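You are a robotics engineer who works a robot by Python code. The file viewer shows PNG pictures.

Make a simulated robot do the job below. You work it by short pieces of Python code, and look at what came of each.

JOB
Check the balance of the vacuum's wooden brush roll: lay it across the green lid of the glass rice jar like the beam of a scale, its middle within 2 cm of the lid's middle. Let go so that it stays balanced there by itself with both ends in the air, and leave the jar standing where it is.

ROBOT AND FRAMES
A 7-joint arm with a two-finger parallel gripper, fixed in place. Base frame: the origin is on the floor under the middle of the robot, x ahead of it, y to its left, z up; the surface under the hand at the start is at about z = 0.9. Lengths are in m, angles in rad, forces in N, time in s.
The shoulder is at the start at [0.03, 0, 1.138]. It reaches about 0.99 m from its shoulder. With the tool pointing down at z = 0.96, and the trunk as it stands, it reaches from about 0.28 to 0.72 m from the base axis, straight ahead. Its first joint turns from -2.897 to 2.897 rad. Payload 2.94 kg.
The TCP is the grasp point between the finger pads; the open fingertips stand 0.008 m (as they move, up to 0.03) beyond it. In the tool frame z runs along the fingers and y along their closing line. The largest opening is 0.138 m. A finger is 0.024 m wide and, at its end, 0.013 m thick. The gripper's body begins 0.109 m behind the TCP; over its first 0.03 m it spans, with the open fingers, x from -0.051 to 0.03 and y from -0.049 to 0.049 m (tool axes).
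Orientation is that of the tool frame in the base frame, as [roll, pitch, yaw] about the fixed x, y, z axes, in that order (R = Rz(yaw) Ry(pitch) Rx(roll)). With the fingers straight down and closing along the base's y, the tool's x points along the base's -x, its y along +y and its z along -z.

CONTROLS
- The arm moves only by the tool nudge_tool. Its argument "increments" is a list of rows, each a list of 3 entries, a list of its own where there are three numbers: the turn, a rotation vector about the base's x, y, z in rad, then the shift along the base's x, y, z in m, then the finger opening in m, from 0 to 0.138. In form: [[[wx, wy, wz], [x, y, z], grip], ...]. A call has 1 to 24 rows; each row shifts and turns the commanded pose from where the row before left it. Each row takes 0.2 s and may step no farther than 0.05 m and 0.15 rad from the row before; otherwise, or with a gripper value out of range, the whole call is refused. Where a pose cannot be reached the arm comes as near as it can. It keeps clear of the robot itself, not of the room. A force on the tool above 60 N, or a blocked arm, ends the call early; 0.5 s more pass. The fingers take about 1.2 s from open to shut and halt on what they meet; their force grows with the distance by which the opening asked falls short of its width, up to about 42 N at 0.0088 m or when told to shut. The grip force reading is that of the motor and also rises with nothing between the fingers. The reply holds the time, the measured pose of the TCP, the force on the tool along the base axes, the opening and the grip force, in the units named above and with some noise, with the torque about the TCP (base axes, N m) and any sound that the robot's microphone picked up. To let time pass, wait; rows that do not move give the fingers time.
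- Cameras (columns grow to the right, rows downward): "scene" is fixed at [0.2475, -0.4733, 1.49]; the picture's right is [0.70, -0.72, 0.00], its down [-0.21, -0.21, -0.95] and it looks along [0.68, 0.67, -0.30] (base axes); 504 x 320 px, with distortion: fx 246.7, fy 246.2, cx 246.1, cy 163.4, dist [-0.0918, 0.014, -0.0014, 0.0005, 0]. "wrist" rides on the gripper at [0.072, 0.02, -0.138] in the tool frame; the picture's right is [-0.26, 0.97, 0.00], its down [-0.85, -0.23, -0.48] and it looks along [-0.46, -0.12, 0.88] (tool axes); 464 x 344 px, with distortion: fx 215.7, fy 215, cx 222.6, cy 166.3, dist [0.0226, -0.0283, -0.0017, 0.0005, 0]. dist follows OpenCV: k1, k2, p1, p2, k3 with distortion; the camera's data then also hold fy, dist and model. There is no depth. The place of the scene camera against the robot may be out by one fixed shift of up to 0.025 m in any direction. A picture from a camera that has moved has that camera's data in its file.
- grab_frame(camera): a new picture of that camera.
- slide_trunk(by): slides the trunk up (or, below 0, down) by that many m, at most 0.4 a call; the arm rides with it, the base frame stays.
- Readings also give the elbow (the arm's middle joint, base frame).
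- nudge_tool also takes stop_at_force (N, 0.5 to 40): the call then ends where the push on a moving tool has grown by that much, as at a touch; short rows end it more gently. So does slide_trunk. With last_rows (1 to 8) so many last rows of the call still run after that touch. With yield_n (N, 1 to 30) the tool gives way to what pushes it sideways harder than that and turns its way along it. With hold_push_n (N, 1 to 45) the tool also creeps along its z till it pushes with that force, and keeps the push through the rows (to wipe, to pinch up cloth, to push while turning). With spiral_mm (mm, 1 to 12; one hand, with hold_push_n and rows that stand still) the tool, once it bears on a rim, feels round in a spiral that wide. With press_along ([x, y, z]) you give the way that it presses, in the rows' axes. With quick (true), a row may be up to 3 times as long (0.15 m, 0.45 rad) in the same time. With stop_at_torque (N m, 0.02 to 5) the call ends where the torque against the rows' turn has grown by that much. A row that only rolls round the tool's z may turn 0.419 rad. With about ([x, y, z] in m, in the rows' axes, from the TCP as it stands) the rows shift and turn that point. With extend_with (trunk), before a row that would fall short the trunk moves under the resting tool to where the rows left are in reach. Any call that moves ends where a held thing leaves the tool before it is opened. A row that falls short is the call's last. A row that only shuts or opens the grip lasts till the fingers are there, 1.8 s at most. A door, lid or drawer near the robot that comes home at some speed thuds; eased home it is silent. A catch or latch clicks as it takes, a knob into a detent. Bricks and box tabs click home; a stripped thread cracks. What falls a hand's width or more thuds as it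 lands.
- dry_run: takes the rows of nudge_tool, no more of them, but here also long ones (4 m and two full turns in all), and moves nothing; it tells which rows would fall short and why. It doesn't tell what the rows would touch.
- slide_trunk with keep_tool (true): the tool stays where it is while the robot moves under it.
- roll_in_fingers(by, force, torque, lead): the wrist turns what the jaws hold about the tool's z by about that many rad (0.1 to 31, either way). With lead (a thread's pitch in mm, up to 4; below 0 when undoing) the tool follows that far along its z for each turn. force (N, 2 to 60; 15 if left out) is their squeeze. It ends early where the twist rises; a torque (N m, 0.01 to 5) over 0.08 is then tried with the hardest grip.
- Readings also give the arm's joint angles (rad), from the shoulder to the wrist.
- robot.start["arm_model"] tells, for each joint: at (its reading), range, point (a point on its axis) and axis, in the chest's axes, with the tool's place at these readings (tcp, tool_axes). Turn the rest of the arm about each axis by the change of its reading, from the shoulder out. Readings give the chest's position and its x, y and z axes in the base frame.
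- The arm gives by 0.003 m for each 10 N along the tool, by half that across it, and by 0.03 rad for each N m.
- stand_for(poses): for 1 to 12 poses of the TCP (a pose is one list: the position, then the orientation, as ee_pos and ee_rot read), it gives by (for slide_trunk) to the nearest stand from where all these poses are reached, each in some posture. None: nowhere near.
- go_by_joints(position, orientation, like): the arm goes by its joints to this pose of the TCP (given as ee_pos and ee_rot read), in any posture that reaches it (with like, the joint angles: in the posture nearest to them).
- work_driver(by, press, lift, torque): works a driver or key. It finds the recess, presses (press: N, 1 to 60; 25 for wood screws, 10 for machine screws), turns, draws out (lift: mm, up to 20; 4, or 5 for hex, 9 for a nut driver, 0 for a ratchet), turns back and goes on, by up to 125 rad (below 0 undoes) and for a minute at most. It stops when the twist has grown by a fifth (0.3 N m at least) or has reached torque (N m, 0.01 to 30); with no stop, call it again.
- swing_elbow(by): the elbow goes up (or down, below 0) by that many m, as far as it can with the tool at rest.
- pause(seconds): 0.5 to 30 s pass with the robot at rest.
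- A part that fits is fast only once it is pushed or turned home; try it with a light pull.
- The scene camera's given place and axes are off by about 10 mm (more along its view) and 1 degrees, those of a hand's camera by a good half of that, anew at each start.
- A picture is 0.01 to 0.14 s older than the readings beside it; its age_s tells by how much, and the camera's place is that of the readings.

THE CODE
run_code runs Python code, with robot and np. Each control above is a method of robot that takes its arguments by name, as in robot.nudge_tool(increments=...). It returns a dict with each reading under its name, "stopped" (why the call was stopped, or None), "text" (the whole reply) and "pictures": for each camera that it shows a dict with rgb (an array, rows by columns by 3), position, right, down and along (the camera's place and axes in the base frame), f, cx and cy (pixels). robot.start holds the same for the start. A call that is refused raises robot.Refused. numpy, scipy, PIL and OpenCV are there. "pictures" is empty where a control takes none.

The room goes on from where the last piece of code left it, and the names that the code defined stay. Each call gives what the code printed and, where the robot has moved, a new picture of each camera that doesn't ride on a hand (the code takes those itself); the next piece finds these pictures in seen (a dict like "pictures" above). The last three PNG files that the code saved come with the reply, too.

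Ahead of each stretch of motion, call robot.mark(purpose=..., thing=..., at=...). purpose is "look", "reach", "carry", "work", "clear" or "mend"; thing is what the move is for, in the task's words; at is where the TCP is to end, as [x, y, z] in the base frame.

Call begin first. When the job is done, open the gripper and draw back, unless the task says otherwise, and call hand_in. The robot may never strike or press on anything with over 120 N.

Request:
begin()

```text
The code runs in /workdir/runs/start0.
clock: 0.0
ee_pos: [0.3881, 0.1931, 1.2578]
ee_rot: [-3.141, -0.001, 3.14]
contact_force: [0.0, 0.0, -0.7]
moment: [0.01, 0.03, -0.03]
width: 0.138
grip_force: 0.0
joint angles: [-0.464, 0.059, 0.035, 1.511, -0.002, 1.571, 0.497]
elbow: [0.0771, 0.0261, 1.4927]
trunk travel left (down, up): [-0.358, 0.095]
chest position: [0.0003, 0.0, 1.138]
chest axes: [[1.0, 0.0004, 0.0], [-0.0004, 1.0, 0.0], [0.0, 0.0, 1.0]]
at 0 s; pictures: scene
```

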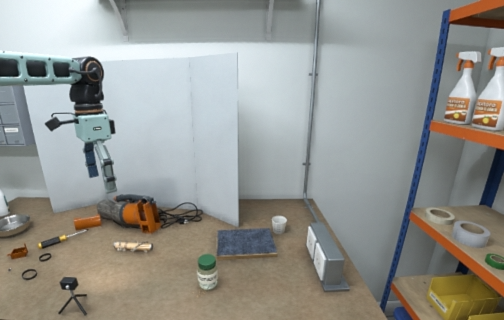

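```python
import cv2, numpy as np
from PIL import Image
print(robot.start.keys())
print(robot.start['arm_model'])
s=robot.grab_frame(camera='scene'); w=robot.grab_frame(camera='wrist')
print(s['text']); print(w['text'])
S0=s['pictures']['scene']; W0=w['pictures']['wrist']
for P in (S0,W0): print({k:v for k,v in P.items() if k!='rgb'})
def save(P,name,box=None,k=3):
    im=Image.fromarray(P['rgb'] if isinstance(P,dict) else P)
    if box: im=im.crop(box)
    im.resize((im.width*k,im.height*k),Image.BICUBIC).save(name)
save(S0,'s.png'); save(W0,'w.png'); save(S0,'s2.png',(90,185,250,305),8)
```

```text
dict_keys(['stopped', 'text', 'clock', 'ee_pos', 'ee_rot', 'contact_force', 'moment', 'width', 'grip_force', 'joint angles', 'elbow', 'trunk travel left (down, up)', 'chest position', 'chest axes', 'pictures', 'arm_model'])
{'at': [-0.46391, 0.06004, 0.03421, 1.51128, -0.00209, 1.57027, 0.49777], 'range': [[-2.86234, 2.86234], [-1.46608, 2.05949], [-2.56563, 2.56563], [0.03491, 2.56563], [-2.86234, 2.86234], [-2.00713, 2.00713], [-3.00197, 3.00197]], 'point': [[0.03, 0.0, -0.14], [0.03, 0.0, 0.0], [0.0358, 0.0029, 0.1078], [0.0793, 0.026, 0.3573], [0.1778, 0.0794, 0.3914], [0.3868, 0.1931, 0.3913], [0.3869, 0.1931, 0.3213]], 'axis': [[0.0, 0.0, -1.0], [-0.4475, 0.8943, 0.0], [0.0537, 0.0269, 0.9982], [-0.4777, 0.8785, 0.0021], [0.8785, 0.4777, -0.0005], [-0.4777, 0.8785, 0.0], [0.0001, 0.0, -1.0]], 'slides': [False, False, False, False, False, False, False], 'tcp': [0.3869, 0.1931, 0.1193], 'tool_axes': [[-1.0, -0.0004, -0.0001], [-0.0004, 1.0, 0.0], [0.0001, 0.0, -1.0]]}
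taken
taken
{'position': array([ 0.2475, -0.4733,  1.49  ]), 'right': array([ 0.6971, -0.717 ,  0.    ]), 'down': array([-0.2148, -0.2088, -0.9541]), 'along': array([ 0.6841,  0.6651, -0.2995]), 'f': 246.7, 'cx': 246.1, 'cy': 163.4, 'fy': 246.2, 'dist': array([-0.0918,  0.014 , -0.0014,  0.0005,  0.    ]), 'model': 'radial', 'age_s': 0.07}
{'position': array([0.3142, 0.2131, 1.3976]), 'right': array([0.2618, 0.9651, 0.    ]), 'down': array([ 0.848 , -0.2301,  0.4774]), 'along': array([ 0.4608, -0.125 , -0.8787]), 'f': 215.7, 'cx': 222.6, 'cy': 166.3, 'fy': 215.0, 'dist': array([ 0.0226, -0.0283, -0.0017,  0.0005,  0.    ]), 'model': 'radial', 'age_s': 0.029}
at 0 s; pictures: s.png, w.png, s2.png
```

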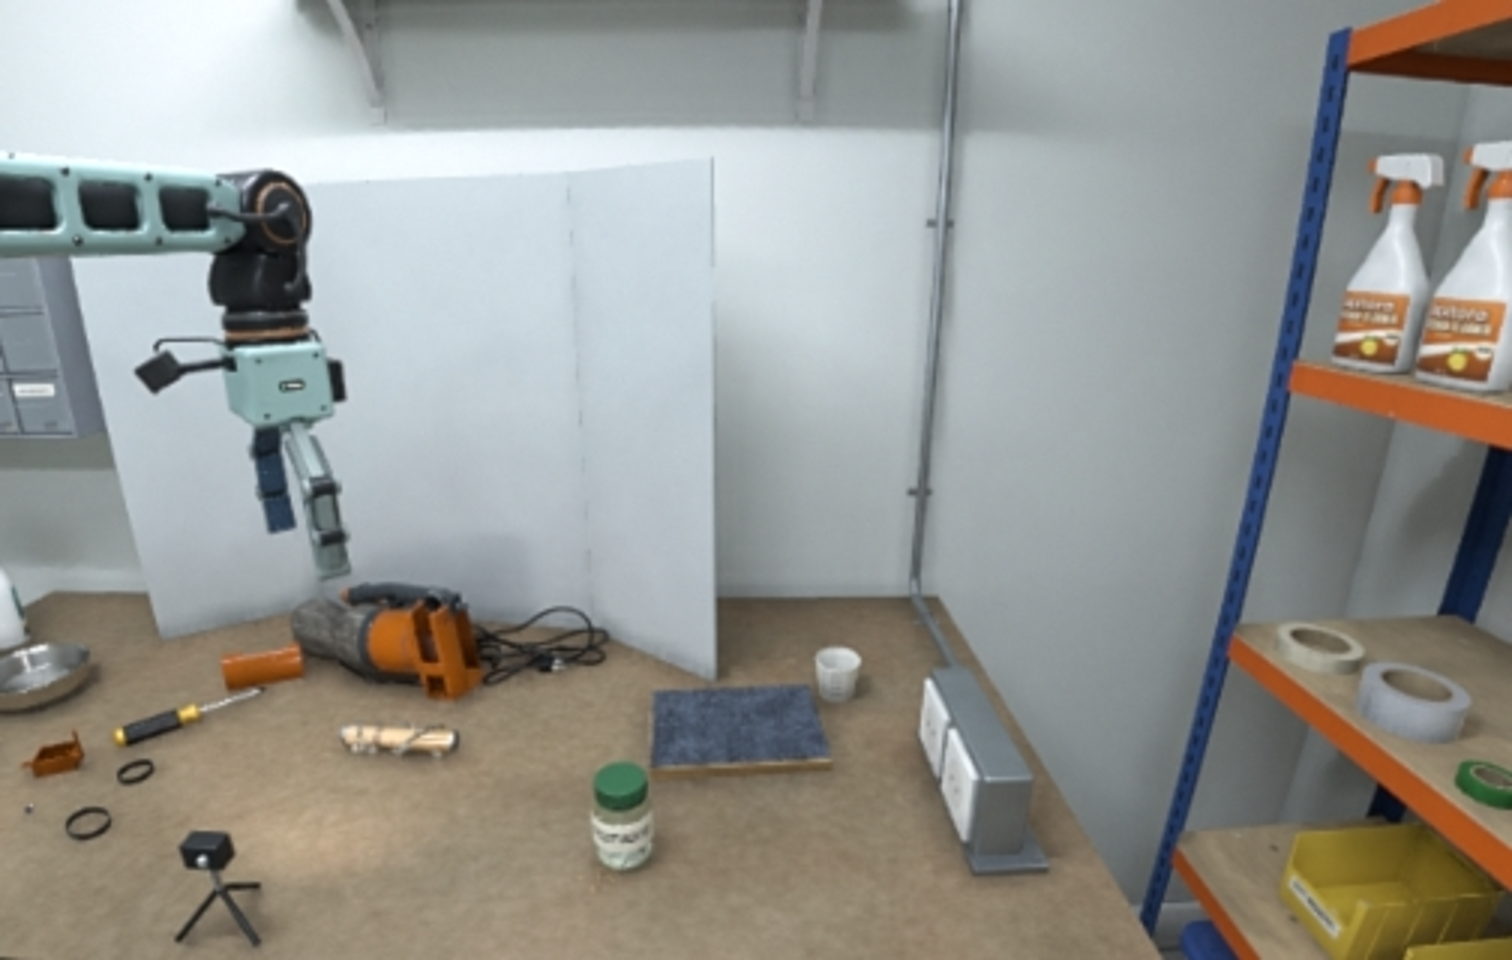

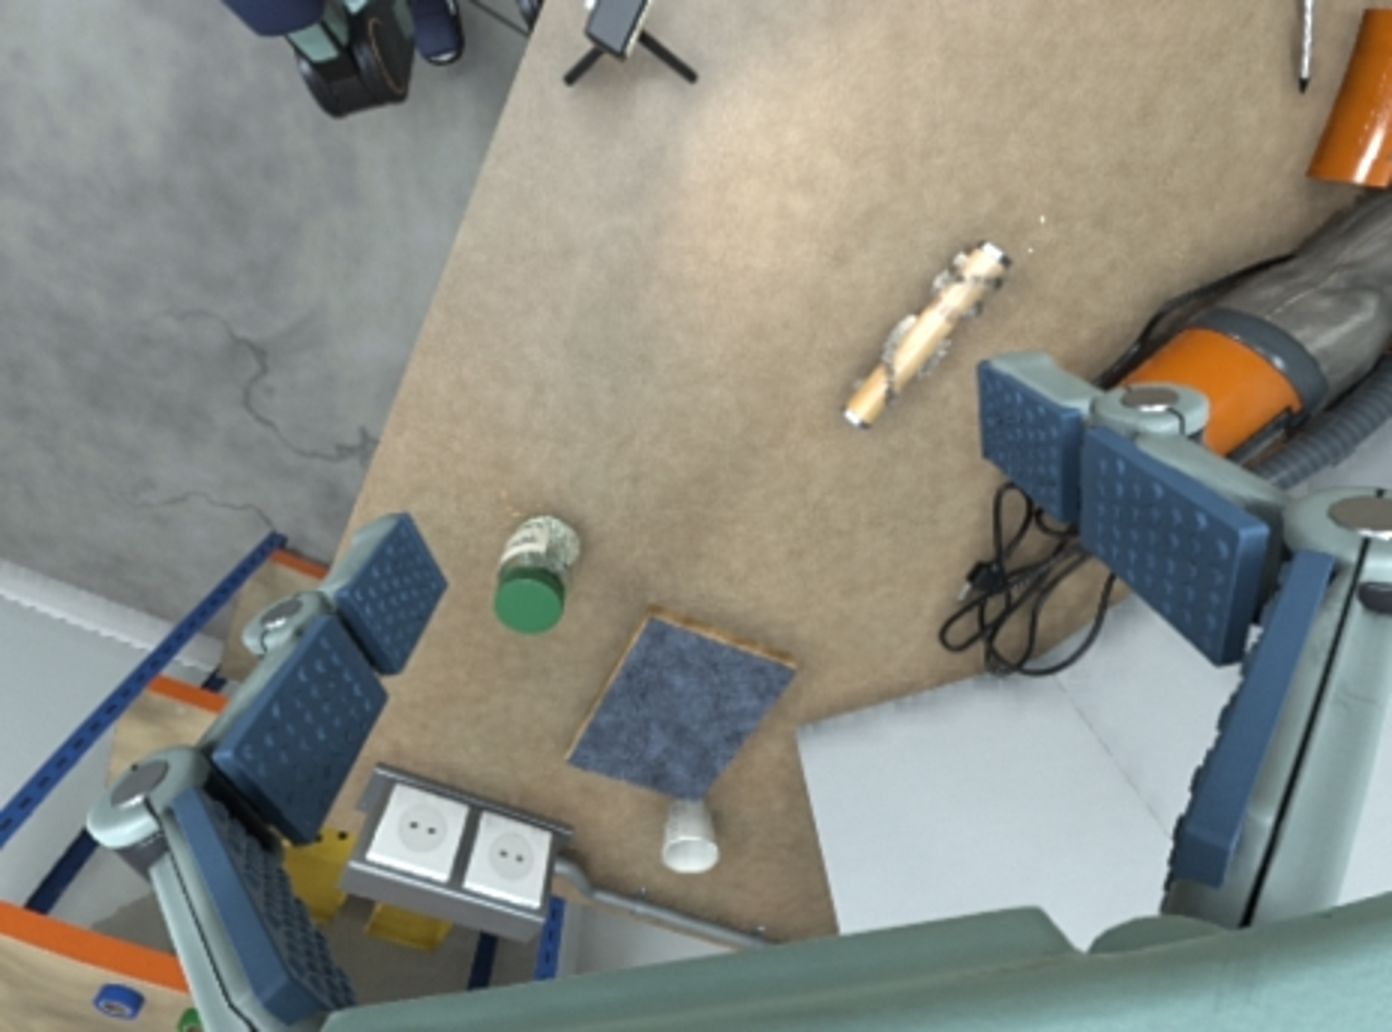

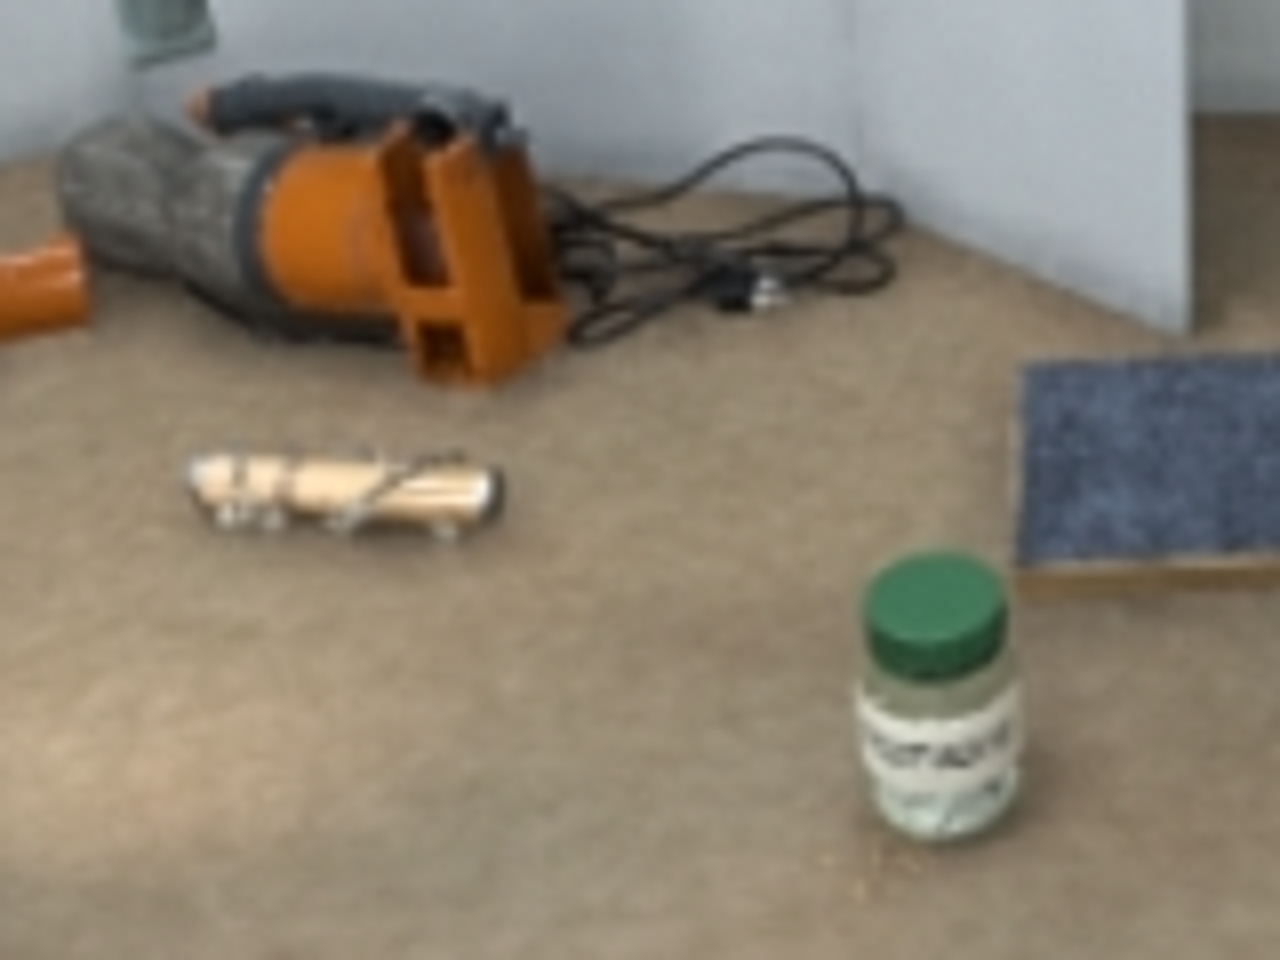

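```python
from scipy.spatial.transform import Rotation as Rot
def grab(cam,n=6):
    Ps=[robot.grab_frame(camera=cam)['pictures'][cam] for _ in range(n)]
    P=dict(Ps[-1]); P['rgb']=np.clip(np.mean([p['rgb'].astype(float) for p in Ps],0)+.5,0,255).astype(np.uint8)
    for k in ('position','right','down','along'): P[k]=np.mean([p[k] for p in Ps],0)
    return P
def KK(P): return np.array([[P['f'],0,P['cx']],[0,P['fy'],P['cy']],[0,0,1.]])
def RR(P): return np.array([P['right'],P['down'],P['along']]).T
def ray(P,uv):
    x=cv2.undistortPoints(np.array([[uv]],float),KK(P),np.array(P['dist']))[0,0]
    d=RR(P)@np.array([x[0],x[1],1]); return np.array(P['position']),d/np.linalg.norm(d)
def onz(P,uv,z):
    o,d=ray(P,uv); return o+d*(z-o[2])/d[2]
def proj(P,X):
    X=np.atleast_2d(X).astype(float); Xc=(X-P['position'])@RR(P)
    return cv2.projectPoints(Xc,np.zeros(3),np.zeros(3),KK(P),np.array(P['dist']))[0][:,0]
def tri(obs):
    A=np.zeros((3,3));b=np.zeros(3);rs=[ray(P,uv) for P,uv in obs]
    for o,d in rs:
        M=np.eye(3)-np.outer(d,d);A+=M;b+=M@o
    X=np.linalg.solve(A,b)
    return X,[round(float(np.linalg.norm(np.cross(X-o,d))),4) for o,d in rs]
np.set_printoptions(precision=4,suppress=True)
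S0=grab('scene');W0=grab('wrist')
save(W0,'w1.png',(265,65,355,155),11); save(W0,'w2.png',(145,155,215,225),12); save(S0,'s2.png',(105,225,165,265),18)
f=lambda x,y,k,b=(0,0):((x+.5)/k-.5+b[0],(y+.5)/k-.5+b[1])
print('lid',tri([(S0,f(937,598,8,(90,185))),(W0,f(528,606,3))]))
print('endA',tri([(S0,f(195,478,8,(90,185))),(W0,f(995,253,3))]))
print('endB',tri([(S0,f(495,493,8,(90,185))),(W0,f(855,421,3))]))
print('board corner',tri([(S0,f(716,680,3)),(W0,f(797,730,3))]))
print('carpet corner',tri([(S0,f(653,692,3)),(W0,f(795,668,3))]))
print('tripod foot',tri([(S0,f(260,886,3)),(W0,f(696,80,3))]),tri([(S0,f(257,944,3)),(W0,f(567,83,3))]))
print('screwdriver tip',tri([(S0,f(264,689,3)),(W0,f(1304,92,3))]))
```

```text
lid (array([0.5901, 0.0269, 1.0015]), [0.0057, 0.0057])
endA (array([0.4387, 0.4084, 0.9332]), [0.0061, 0.0061])
endB (array([0.5383, 0.3032, 0.9293]), [0.0071, 0.0071])
board corner (array([0.8896, 0.2018, 0.905 ]), [0.0059, 0.0059])
carpet corner (array([0.7822, 0.215 , 0.9266]), [0.0075, 0.0075])
tripod foot (array([0.2913, 0.238 , 0.9136]), [0.0081, 0.0081]) (array([0.2707, 0.1603, 0.9181]), [0.0068, 0.0068])
screwdriver tip (array([0.3922, 0.6054, 0.9274]), [0.0077, 0.0077])
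at 0 s; pictures: w1.png, w2.png, s2.png
```

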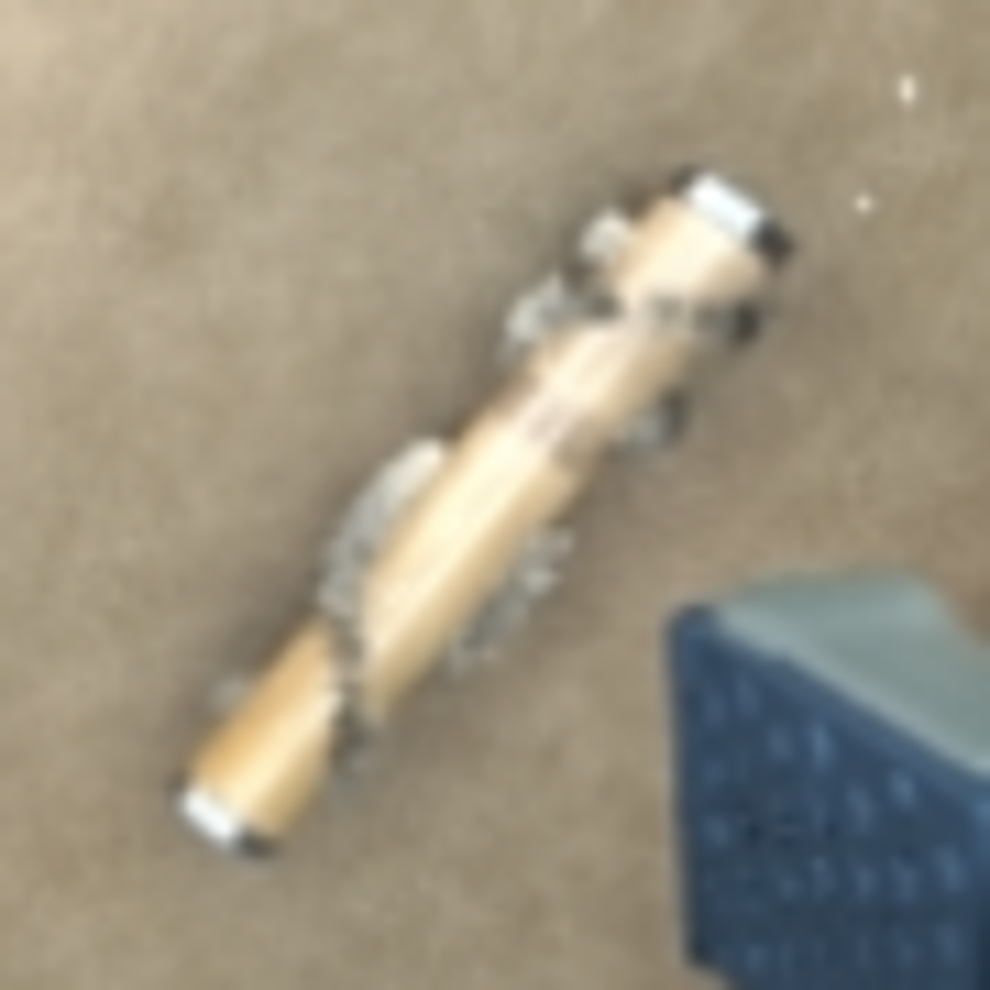

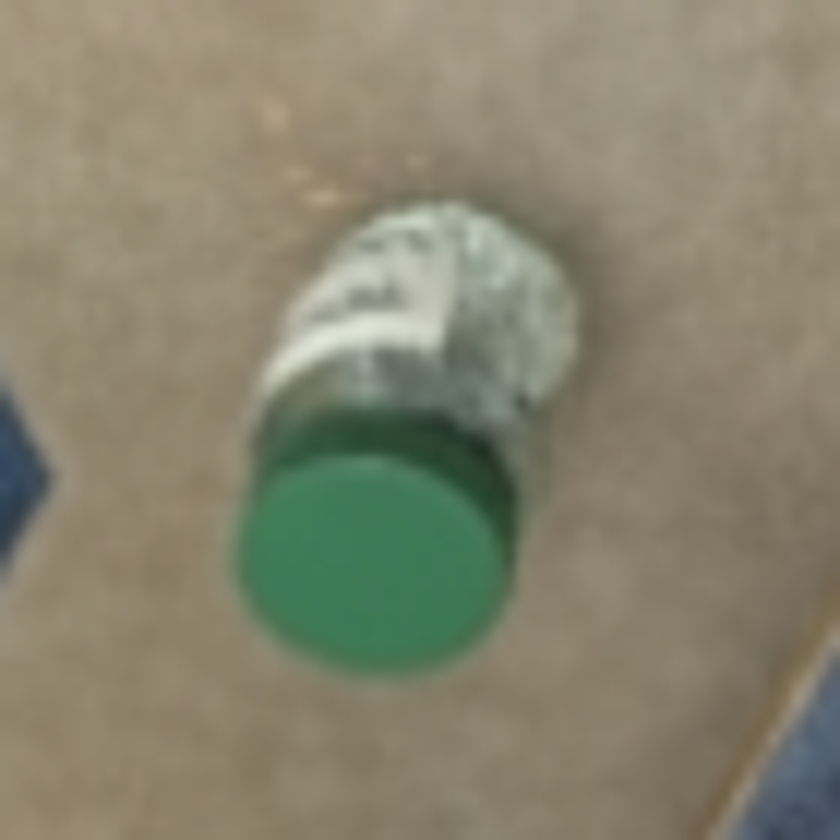

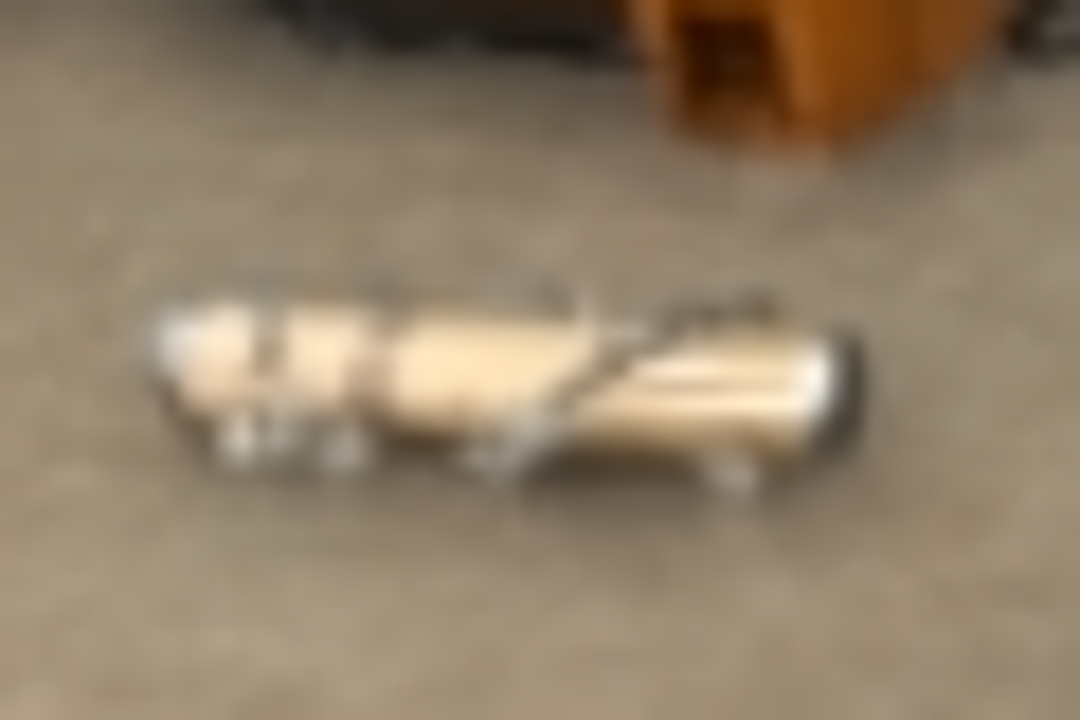

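```python
for z in (0.915,0.925):
    a=onz(W0,f(742,203,11,(265,65)),z); b=onz(W0,f(215,830,11,(265,65)),z)
    print(a,b,(a+b)/2,np.linalg.norm(a-b),np.degrees(np.arctan2(*(b-a)[[1,0]])))
print('vac nozzle',onz(S0,f(420,380,8,(90,185)),0.91),onz(S0,f(490,385,8,(90,185)),0.91))
print('lid',onz(W0,f(374,566,12,(145,155)),1.0),onz(W0,f(237,555,12,(145,155)),1.0),onz(W0,f(512,575,12,(145,155)),1.0))
print(robot.dry_run(increments=[[[0,0,-0.81],[0.105,0.165,-0.22],0.08],[[0,0,0],[0,0,-0.12],0.08],[[0,0,0],[0,0,0.15],0.02],[[0,0,0],[0.1,-0.33,0],0.02],[[0,0,0],[0,0,-0.05],0.02]])['text'])
```

```text
[0.4354 0.4174 0.915 ] [0.5367 0.3045 0.915 ] [0.486  0.3609 0.915 ] 0.15167379894645536 -48.112451801515064
[0.4329 0.4132 0.925 ] [0.5321 0.3026 0.925 ] [0.4825 0.3579 0.925 ] 0.14853095188996018 -48.112451801515085
vac nozzle [0.5725 0.4538 0.91  ] [0.5975 0.4235 0.91  ]
lid [0.5843 0.0279 1.    ] [0.575  0.0036 1.    ] [0.5933 0.0527 1.    ]
every row is in reach
at 0 s; pictures: scene
```

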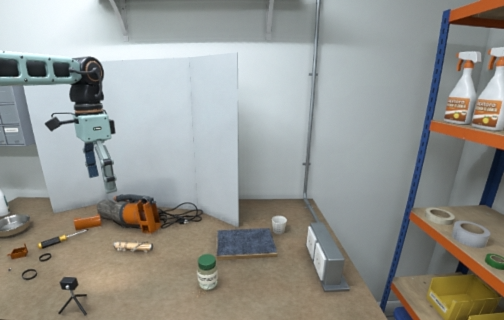

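```python
last=robot.start
def Rdown(a): return Rot.from_euler('z',a)*Rot.from_matrix(np.diag([-1.,1,-1]))
def rows_to(p,R,g,n=None,g0=None,step=0.03,ease=True):
    p0=np.array(last['ee_pos']);R0=Rot.from_euler('xyz',last['ee_rot'])
    d=np.array(p)-p0; wv=(R*R0.inv()).as_rotvec() if R is not None else np.zeros(3)
    if n is None: n=int(max(2,np.ceil(np.linalg.norm(d)/step),np.ceil(np.linalg.norm(wv)/0.09)))
    t=np.linspace(0,1,n+1); s=t*t*(3-2*t) if ease else t
    return [[(wv*ds).tolist(),(d*ds).tolist(),float(g if g0 is None else g0+(g-g0)*ss)] for ds,ss in zip(np.diff(s),t[1:])]
def run(rows,**k):
    global last
    last=robot.nudge_tool(increments=rows,**k); print(last['text']); return last
ang=np.radians(-48)
robot.mark(purpose='reach',thing='wooden brush roll',at=[0.485,0.360,1.02])
run(rows_to([0.485,0.360,1.02],Rdown(ang),0.08,g0=0.138,n=12))
W1=grab('wrist');S1=grab('scene'); save(W1,'w.png'); save(S1,'s2.png',(80,150,240,270),7)
print({k:v for k,v in W1.items() if k!='rgb'})
```

```text
clock: 2.9
ee_pos: [0.4833, 0.3599, 1.0195]
ee_rot: [3.14, -0.002, 2.304]
contact_force: [-0.6, -0.2, 0.4]
moment: [0.01, -0.02, -0.02]
width: 0.08
grip_force: 0.1
joint angles: [-0.681, 0.651, -0.016, 1.339, 0.012, 1.15, 1.501]
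elbow: [0.2207, 0.1524, 1.406]
joints allow a turn about the tool's z of: [1.92, -5.061]
trunk travel left (down, up): [-0.358, 0.095]
chest position: [0.0002, -0.0001, 1.138]
chest axes: [[1.0, 0.0, 0.0001], [0.0, 1.0, 0.0001], [-0.0001, -0.0001, 1.0]]
{'position': array([0.4497, 0.4273, 1.1598]), 'right': array([0.8927, 0.4506, 0.0023]), 'down': array([ 0.396 , -0.7869,  0.4731]), 'along': array([ 0.2151, -0.4215, -0.881 ]), 'f': 215.7, 'cx': 222.6, 'cy': 166.3, 'fy': 215.0, 'dist': array([ 0.0226, -0.0283, -0.0017,  0.0005,  0.    ]), 'model': 'radial', 'age_s': 0.037}
at 3 s; pictures: scene, w.png, s2.png
```

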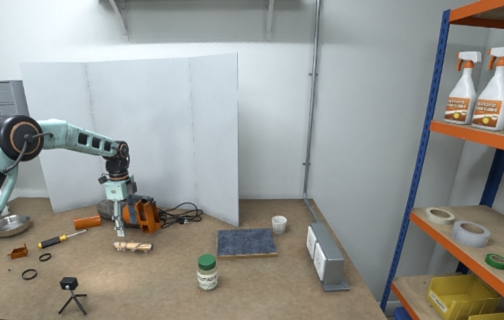

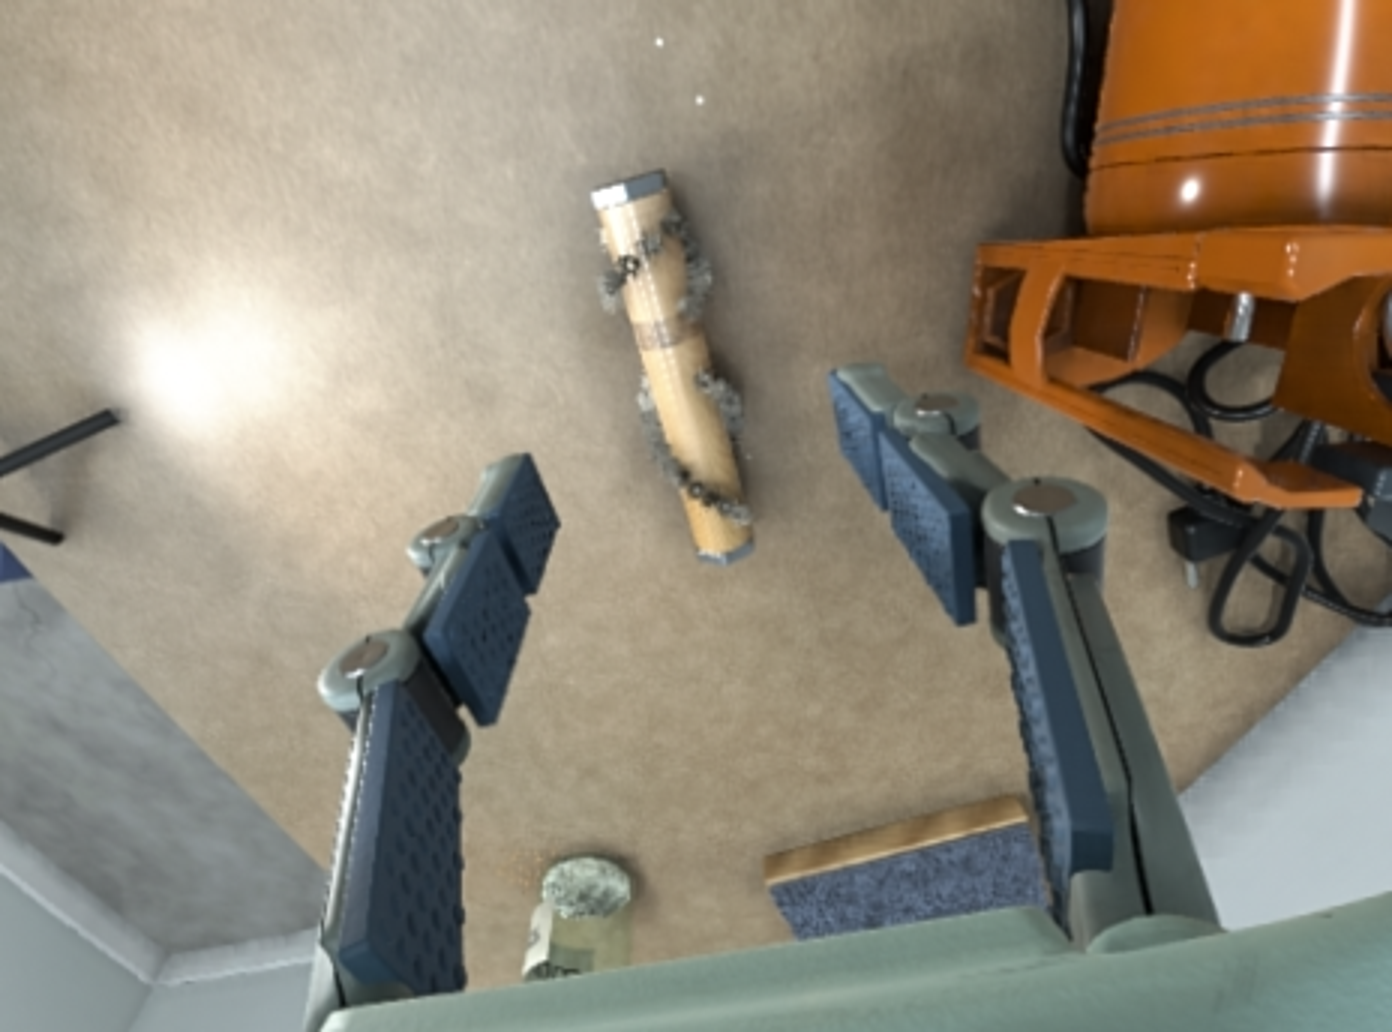

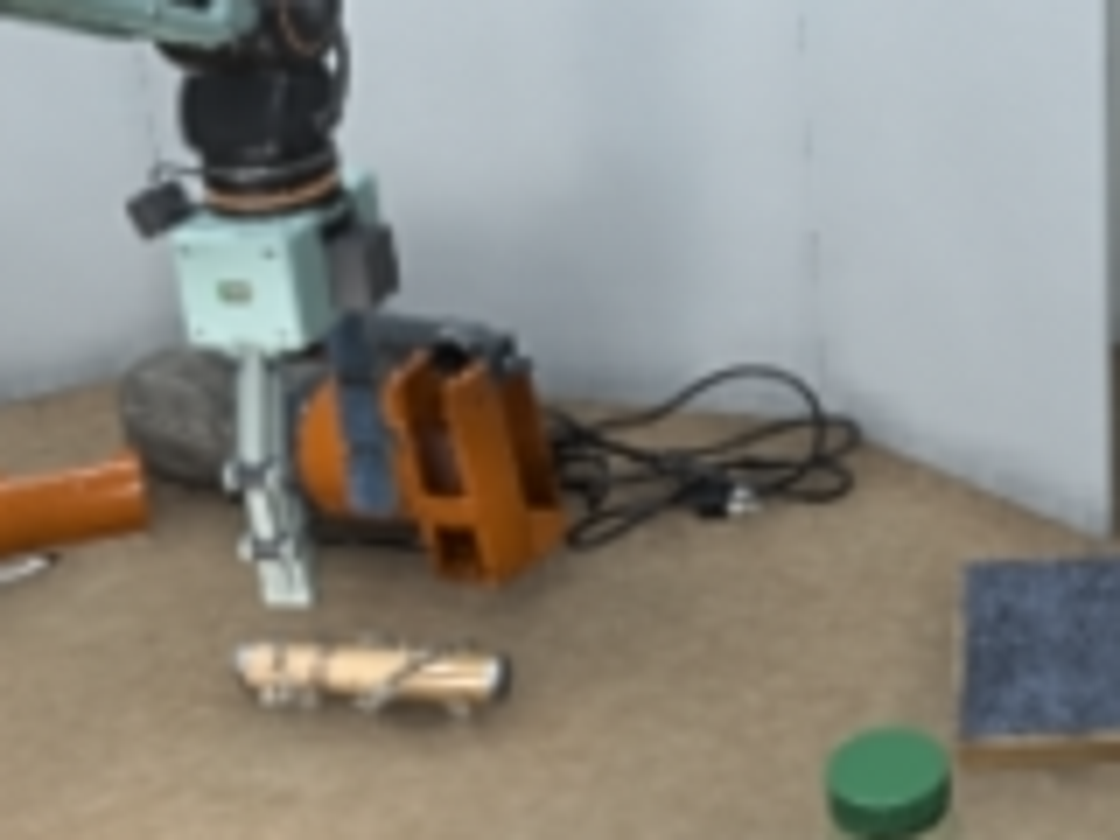

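```python
save(W1,'w1.png',(175,45,275,200),8)
save(W1,'w2.png',(185,48,245,108),16)
save(W1,'w3.png',(205,135,265,195),16)
print('speck1',tri([(W0,f(907,90,11,(265,65))),(W1,f(659,42,3))]))
print('speck2',tri([(W0,f(863,204,11,(265,65))),(W1,f(700,100,3))]))
print('endA',tri([(W0,f(742,203,11,(265,65))),(W1,f(628,182,3))]))
print('endB',tri([(W0,f(215,830,11,(265,65))),(W1,f(726,555,3))]))
print('tripod',tri([(W0,f(696,80,3)),(W1,f(117,417,3))]),tri([(W0,f(567,83,3)),(W1,f(61,540,3))]))
print('carpet',tri([(W0,f(795,668,3)),(W1,f(1028,820,3))]),tri([(W0,f(651,615,3)),(W1,f(768,886,3))]))
```

```text
speck1 (array([0.4304, 0.4568, 0.8924]), [0.0029, 0.0029])
speck2 (array([0.4502, 0.4482, 0.893 ]), [0.0032, 0.0032])
endA (array([0.4386, 0.4152, 0.9156]), [0.0039, 0.0039])
endB (array([0.5371, 0.3027, 0.9241]), [0.0042, 0.0042])
tripod (array([0.2852, 0.2377, 0.9041]), [0.0033, 0.0033]) (array([0.265 , 0.1576, 0.9018]), [0.0032, 0.0032])
carpet (array([0.7857, 0.2161, 0.9166]), [0.0033, 0.0033]) (array([0.6832, 0.0968, 0.9184]), [0.0029, 0.0029])
at 3 s; pictures: w1.png, w2.png, w3.png
```

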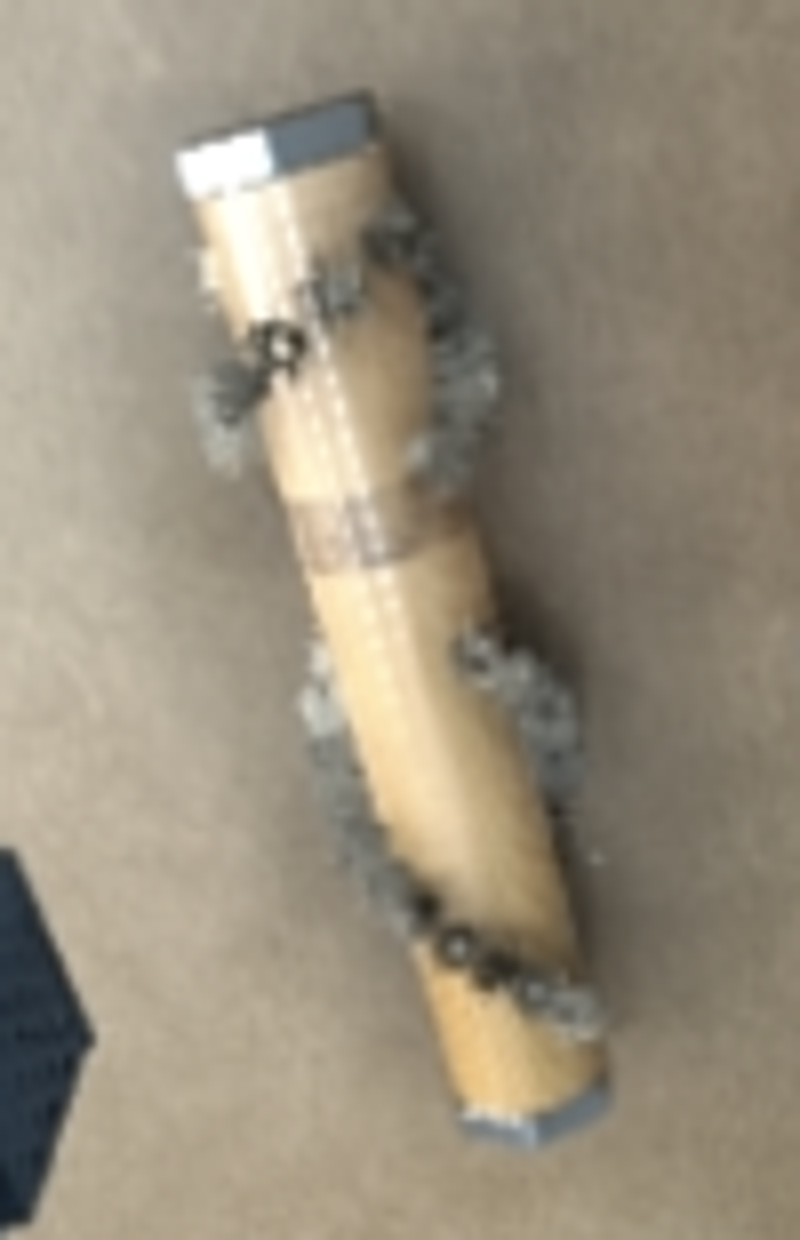

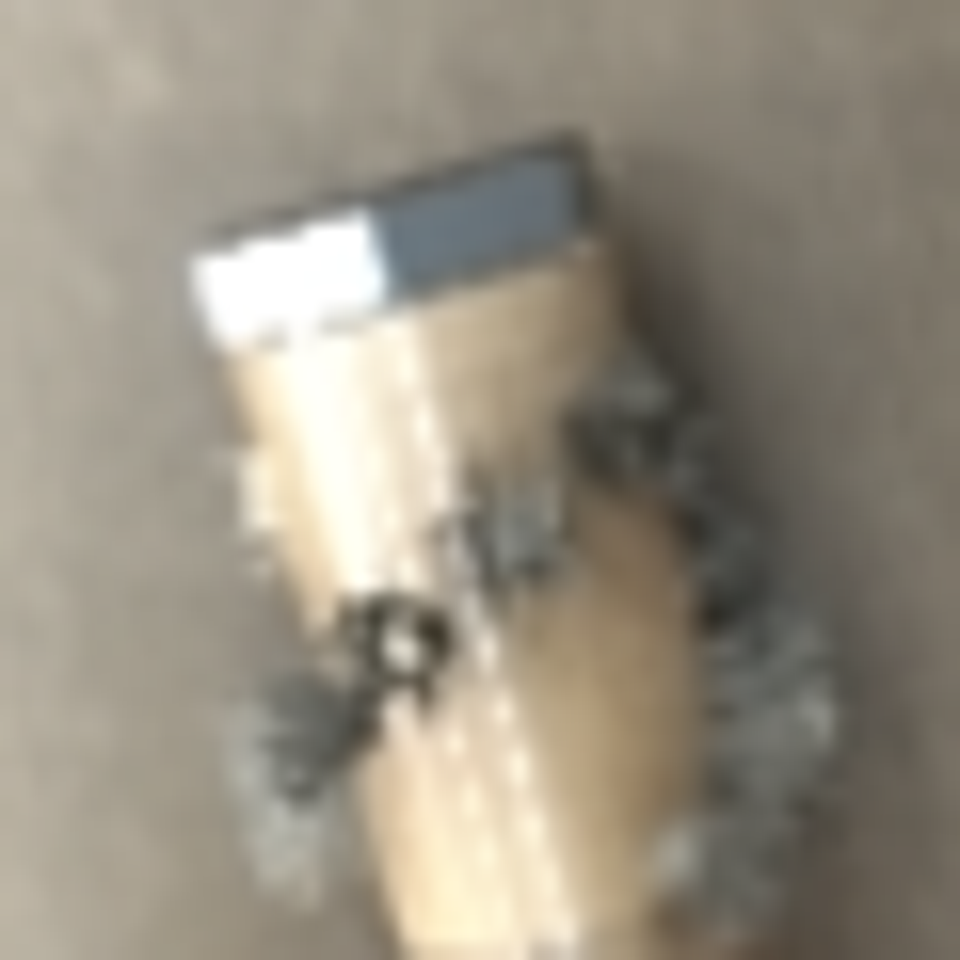

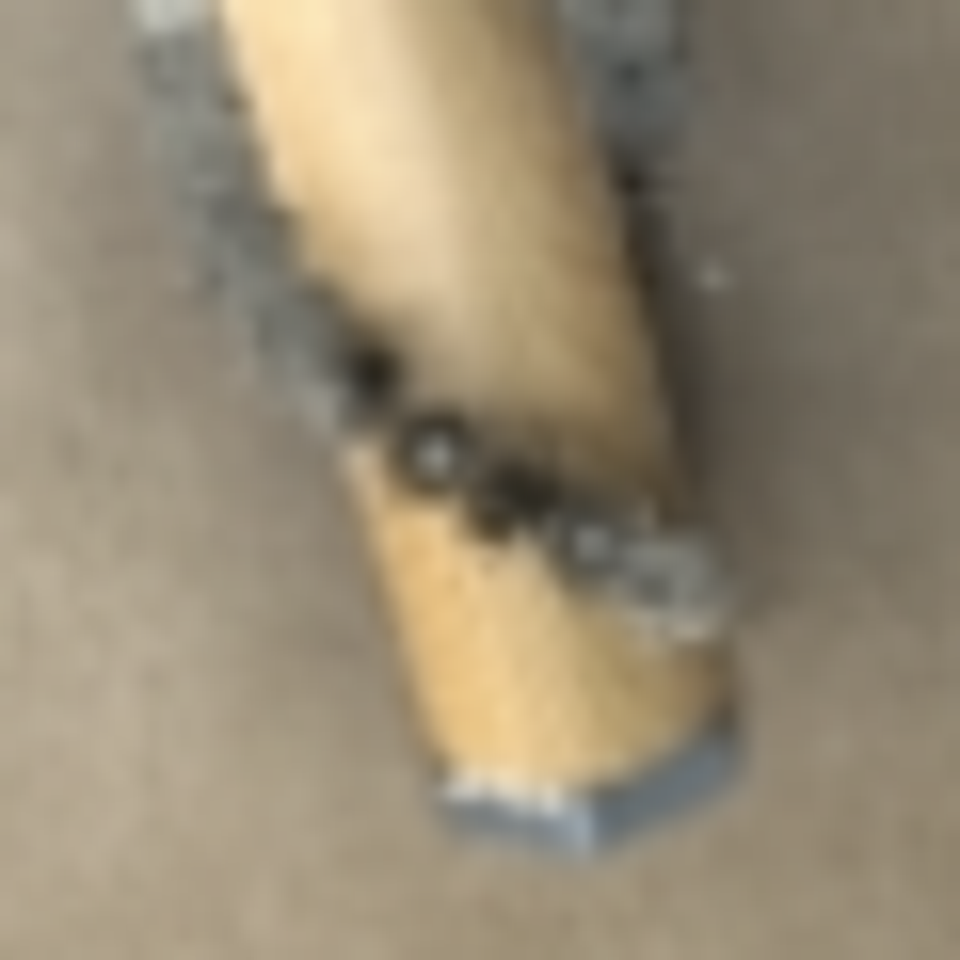

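```python
def tile(items,name,k=12,sz=40,cols=3):
    ims=[]
    for P,(u,v) in items:
        im=Image.fromarray(P['rgb']).crop((u,v,u+sz,v+sz)).resize((sz*k,sz*k),Image.BICUBIC); ims.append(im)
    rows=(len(ims)+cols-1)//cols
    T=Image.new('RGB',(cols*sz*k,rows*sz*k))
    for i,im in enumerate(ims): T.paste(im,((i%cols)*sz*k,(i//cols)*sz*k))
    T.save(name)
tile([(W0,(105,165)),(W0,(315,112)),(W1,(150,143)),(W1,(265,115))],'t.png',k=9,sz=64,cols=2)
# table-plane rectified views
def rect(P,z,x0,x1,y0,y1,res=0.001):
    xs=np.arange(x0,x1,res);ys=np.arange(y0,y1,res)
    X,Y=np.meshgrid(xs,ys[::-1]); pts=np.c_[X.ravel(),Y.ravel(),np.full(X.size,z)]
    uv=proj(P,pts).reshape(X.shape+(2,)).astype(np.float32)
    return cv2.remap(P['rgb'],uv[...,0],uv[...,1],cv2.INTER_CUBIC)
Image.fromarray(np.hstack([rect(P,0.9,0.2,0.95,-0.1,0.65) for P in (W0,W1)])).save('r.png')
st1=last
```

```text
at 3 s; pictures: t.png, r.png
```

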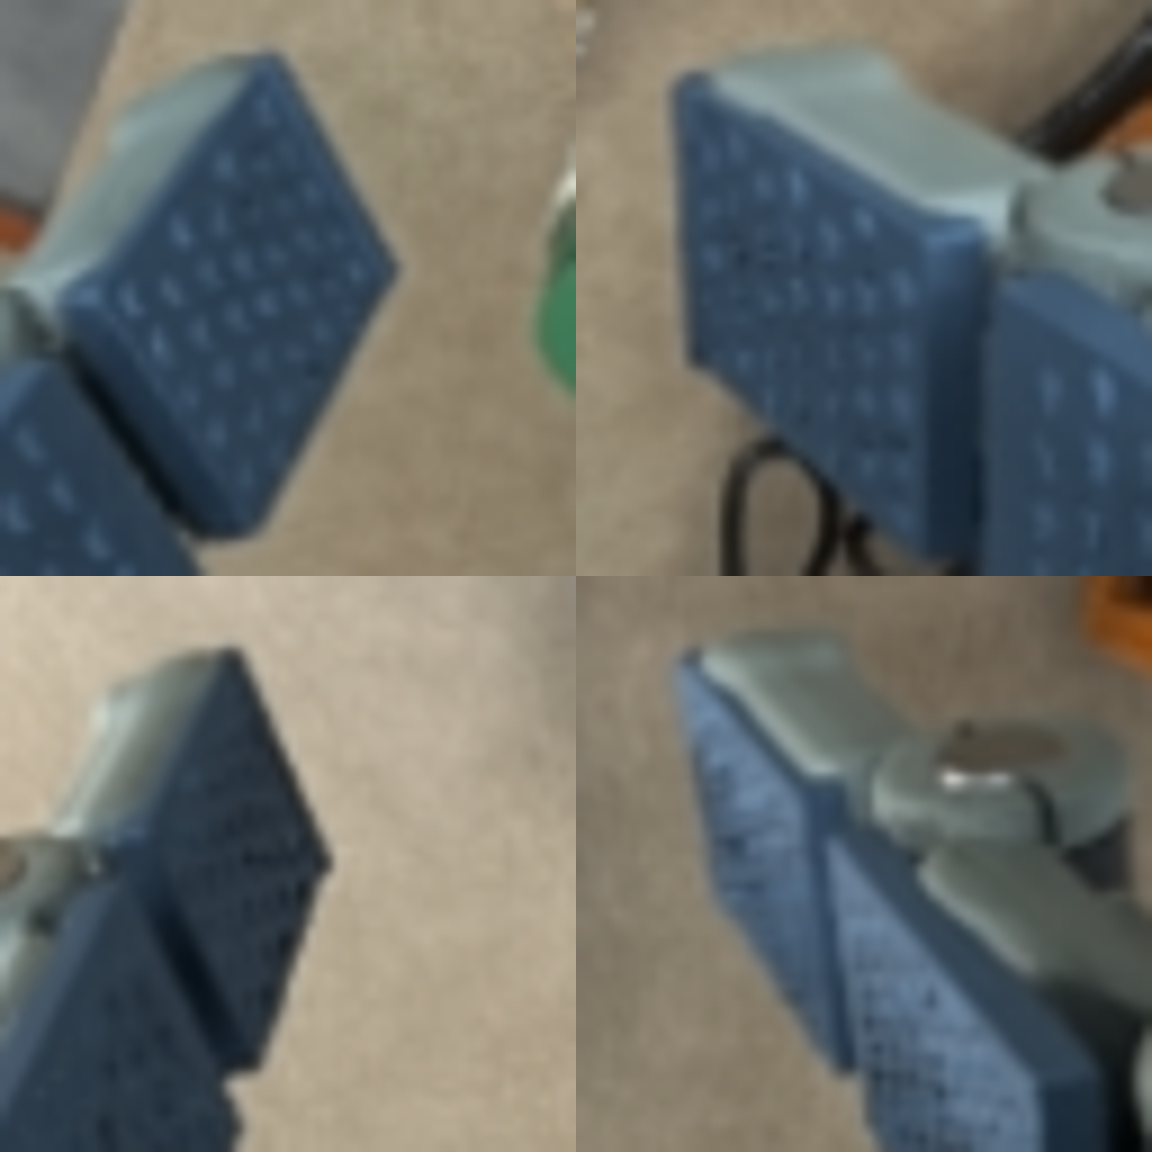

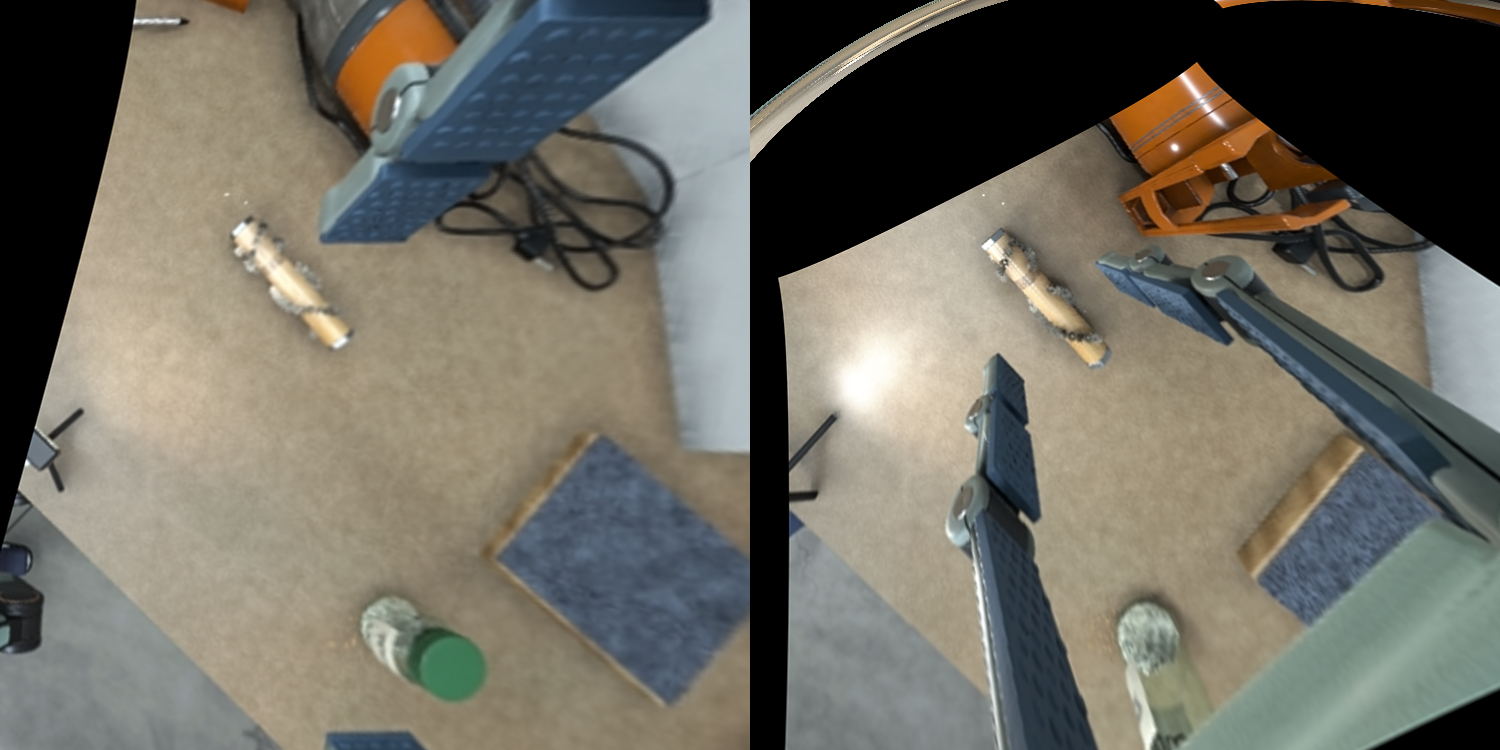

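```python
from scipy.optimize import least_squares
def hp(im,s1=1.2,s2=6):
    g=cv2.cvtColor(im,cv2.COLOR_RGB2GRAY).astype(np.float32)
    return (cv2.GaussianBlur(g,(0,0),s1)-cv2.GaussianBlur(g,(0,0),s2))/(cv2.GaussianBlur(g,(0,0),s2)+5)
def matches(Pa,Pb,box=(0.2,0.95,-0.1,0.65),z=0.9,h=25,sr=14,thr=0.5):
    x0,x1,y0,y1=box
    Ia,Ib=rect(Pa,z,*box),rect(Pb,z,*box); A,B=hp(Ia),hp(Ib); out=[]
    H=A.shape[0]
    for r in range(h+sr,A.shape[0]-h-sr,25):
        for c in range(h+sr,A.shape[1]-h-sr,25):
            T=A[r-h:r+h+1,c-h:c+h+1]; Sx=B[r-h-sr:r+h+sr+1,c-h-sr:c+h+sr+1]
            if np.abs(T).max()>0.08 or np.abs(Sx).max()>0.1 or T.std()<1e-3 or Sx.std()<1e-3: continue
            ca=Ia[r,c].astype(int)
            if ca[0]-ca[2]<12: continue
            M=cv2.matchTemplate(Sx,T,cv2.TM_CCOEFF_NORMED); _,mx,_,(j,i)=cv2.minMaxLoc(M)
            if mx<thr or not(0<i<2*sr and 0<j<2*sr): continue
            di=.5*(M[i-1,j]-M[i+1,j])/(M[i-1,j]-2*M[i,j]+M[i+1,j]); dj=.5*(M[i,j-1]-M[i,j+1])/(M[i,j-1]-2*M[i,j]+M[i,j+1])
            pa=np.array([x0+c*.001,y0+(H-1-r)*.001,z]); pb=pa+np.array([(j+dj-sr)*.001,-(i+di-sr)*.001,0])
            out.append((proj(Pa,pa)[0],proj(Pb,pb)[0],mx,pa,pb-pa))
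    return out
m01=matches(W0,W1); print(len(m01))
for m in m01[::4]: print(round(m[2],2),m[3],m[4]*1000)
# nominal mount
Rt=Rot.from_euler('xyz',st1['ee_rot']).as_matrix()
print(Rt.T@(W1['position']-st1['ee_pos']), Rt.T@RR(W1))
Rt0=Rot.from_euler('xyz',robot.start['ee_rot']).as_matrix()
print(Rt0.T@(W0['position']-robot.start['ee_pos']), Rt0.T@RR(W0))
```

```text
69
0.94 [0.364 0.36  0.9  ] [ 5.8792 -1.5415  0.    ]
0.95 [0.364 0.335 0.9  ] [ 5.8845 -1.975   0.    ]
0.94 [0.364 0.31  0.9  ] [ 6.072 -2.208  0.   ]
0.78 [0.339 0.26  0.9  ] [ 5.8911 -2.747   0.    ]
0.88 [0.339 0.235 0.9  ] [ 5.7624 -2.7337  0.    ]
0.87 [0.589 0.235 0.9  ] [ 7.859  -0.5887  0.    ]
0.8 [0.689 0.235 0.9  ] [8.4836 0.0371 0.    ]
0.84 [0.564 0.21  0.9  ] [ 7.3972 -0.9597  0.    ]
0.86 [0.664 0.21  0.9  ] [ 7.7602 -0.2337  0.    ]
0.86 [0.539 0.185 0.9  ] [ 7.3249 -1.1361  0.    ]
0.86 [0.639 0.185 0.9  ] [ 7.4655 -0.2717  0.    ]
0.87 [0.539 0.16  0.9  ] [ 7.2949 -0.6182  0.    ]
0.86 [0.639 0.16  0.9  ] [7.2631 0.0859 0.    ]
0.9 [0.539 0.135 0.9  ] [ 7.048  -0.6131  0.    ]
0.88 [0.639 0.135 0.9  ] [7.1352 0.3728 0.    ]
0.89 [0.564 0.11  0.9  ] [ 7.0626 -0.3411  0.    ]
0.86 [0.314 0.085 0.9  ] [ 6.2845 -2.6565  0.    ]
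0.87 [0.364 0.035 0.9  ] [ 6.2732 -2.001   0.    ]
[ 0.0728  0.0204 -0.1401] [[-0.2626 -0.8488 -0.4589]
 [ 0.9649 -0.2316 -0.1237]
 [-0.0013 -0.4752  0.8799]]
[ 0.0741  0.0198 -0.1397] [[-0.2603 -0.8479 -0.4619]
 [ 0.9655 -0.229  -0.1237]
 [-0.0008 -0.4781  0.8783]]
at 3 s; pictures: none, as the robot has not moved
```

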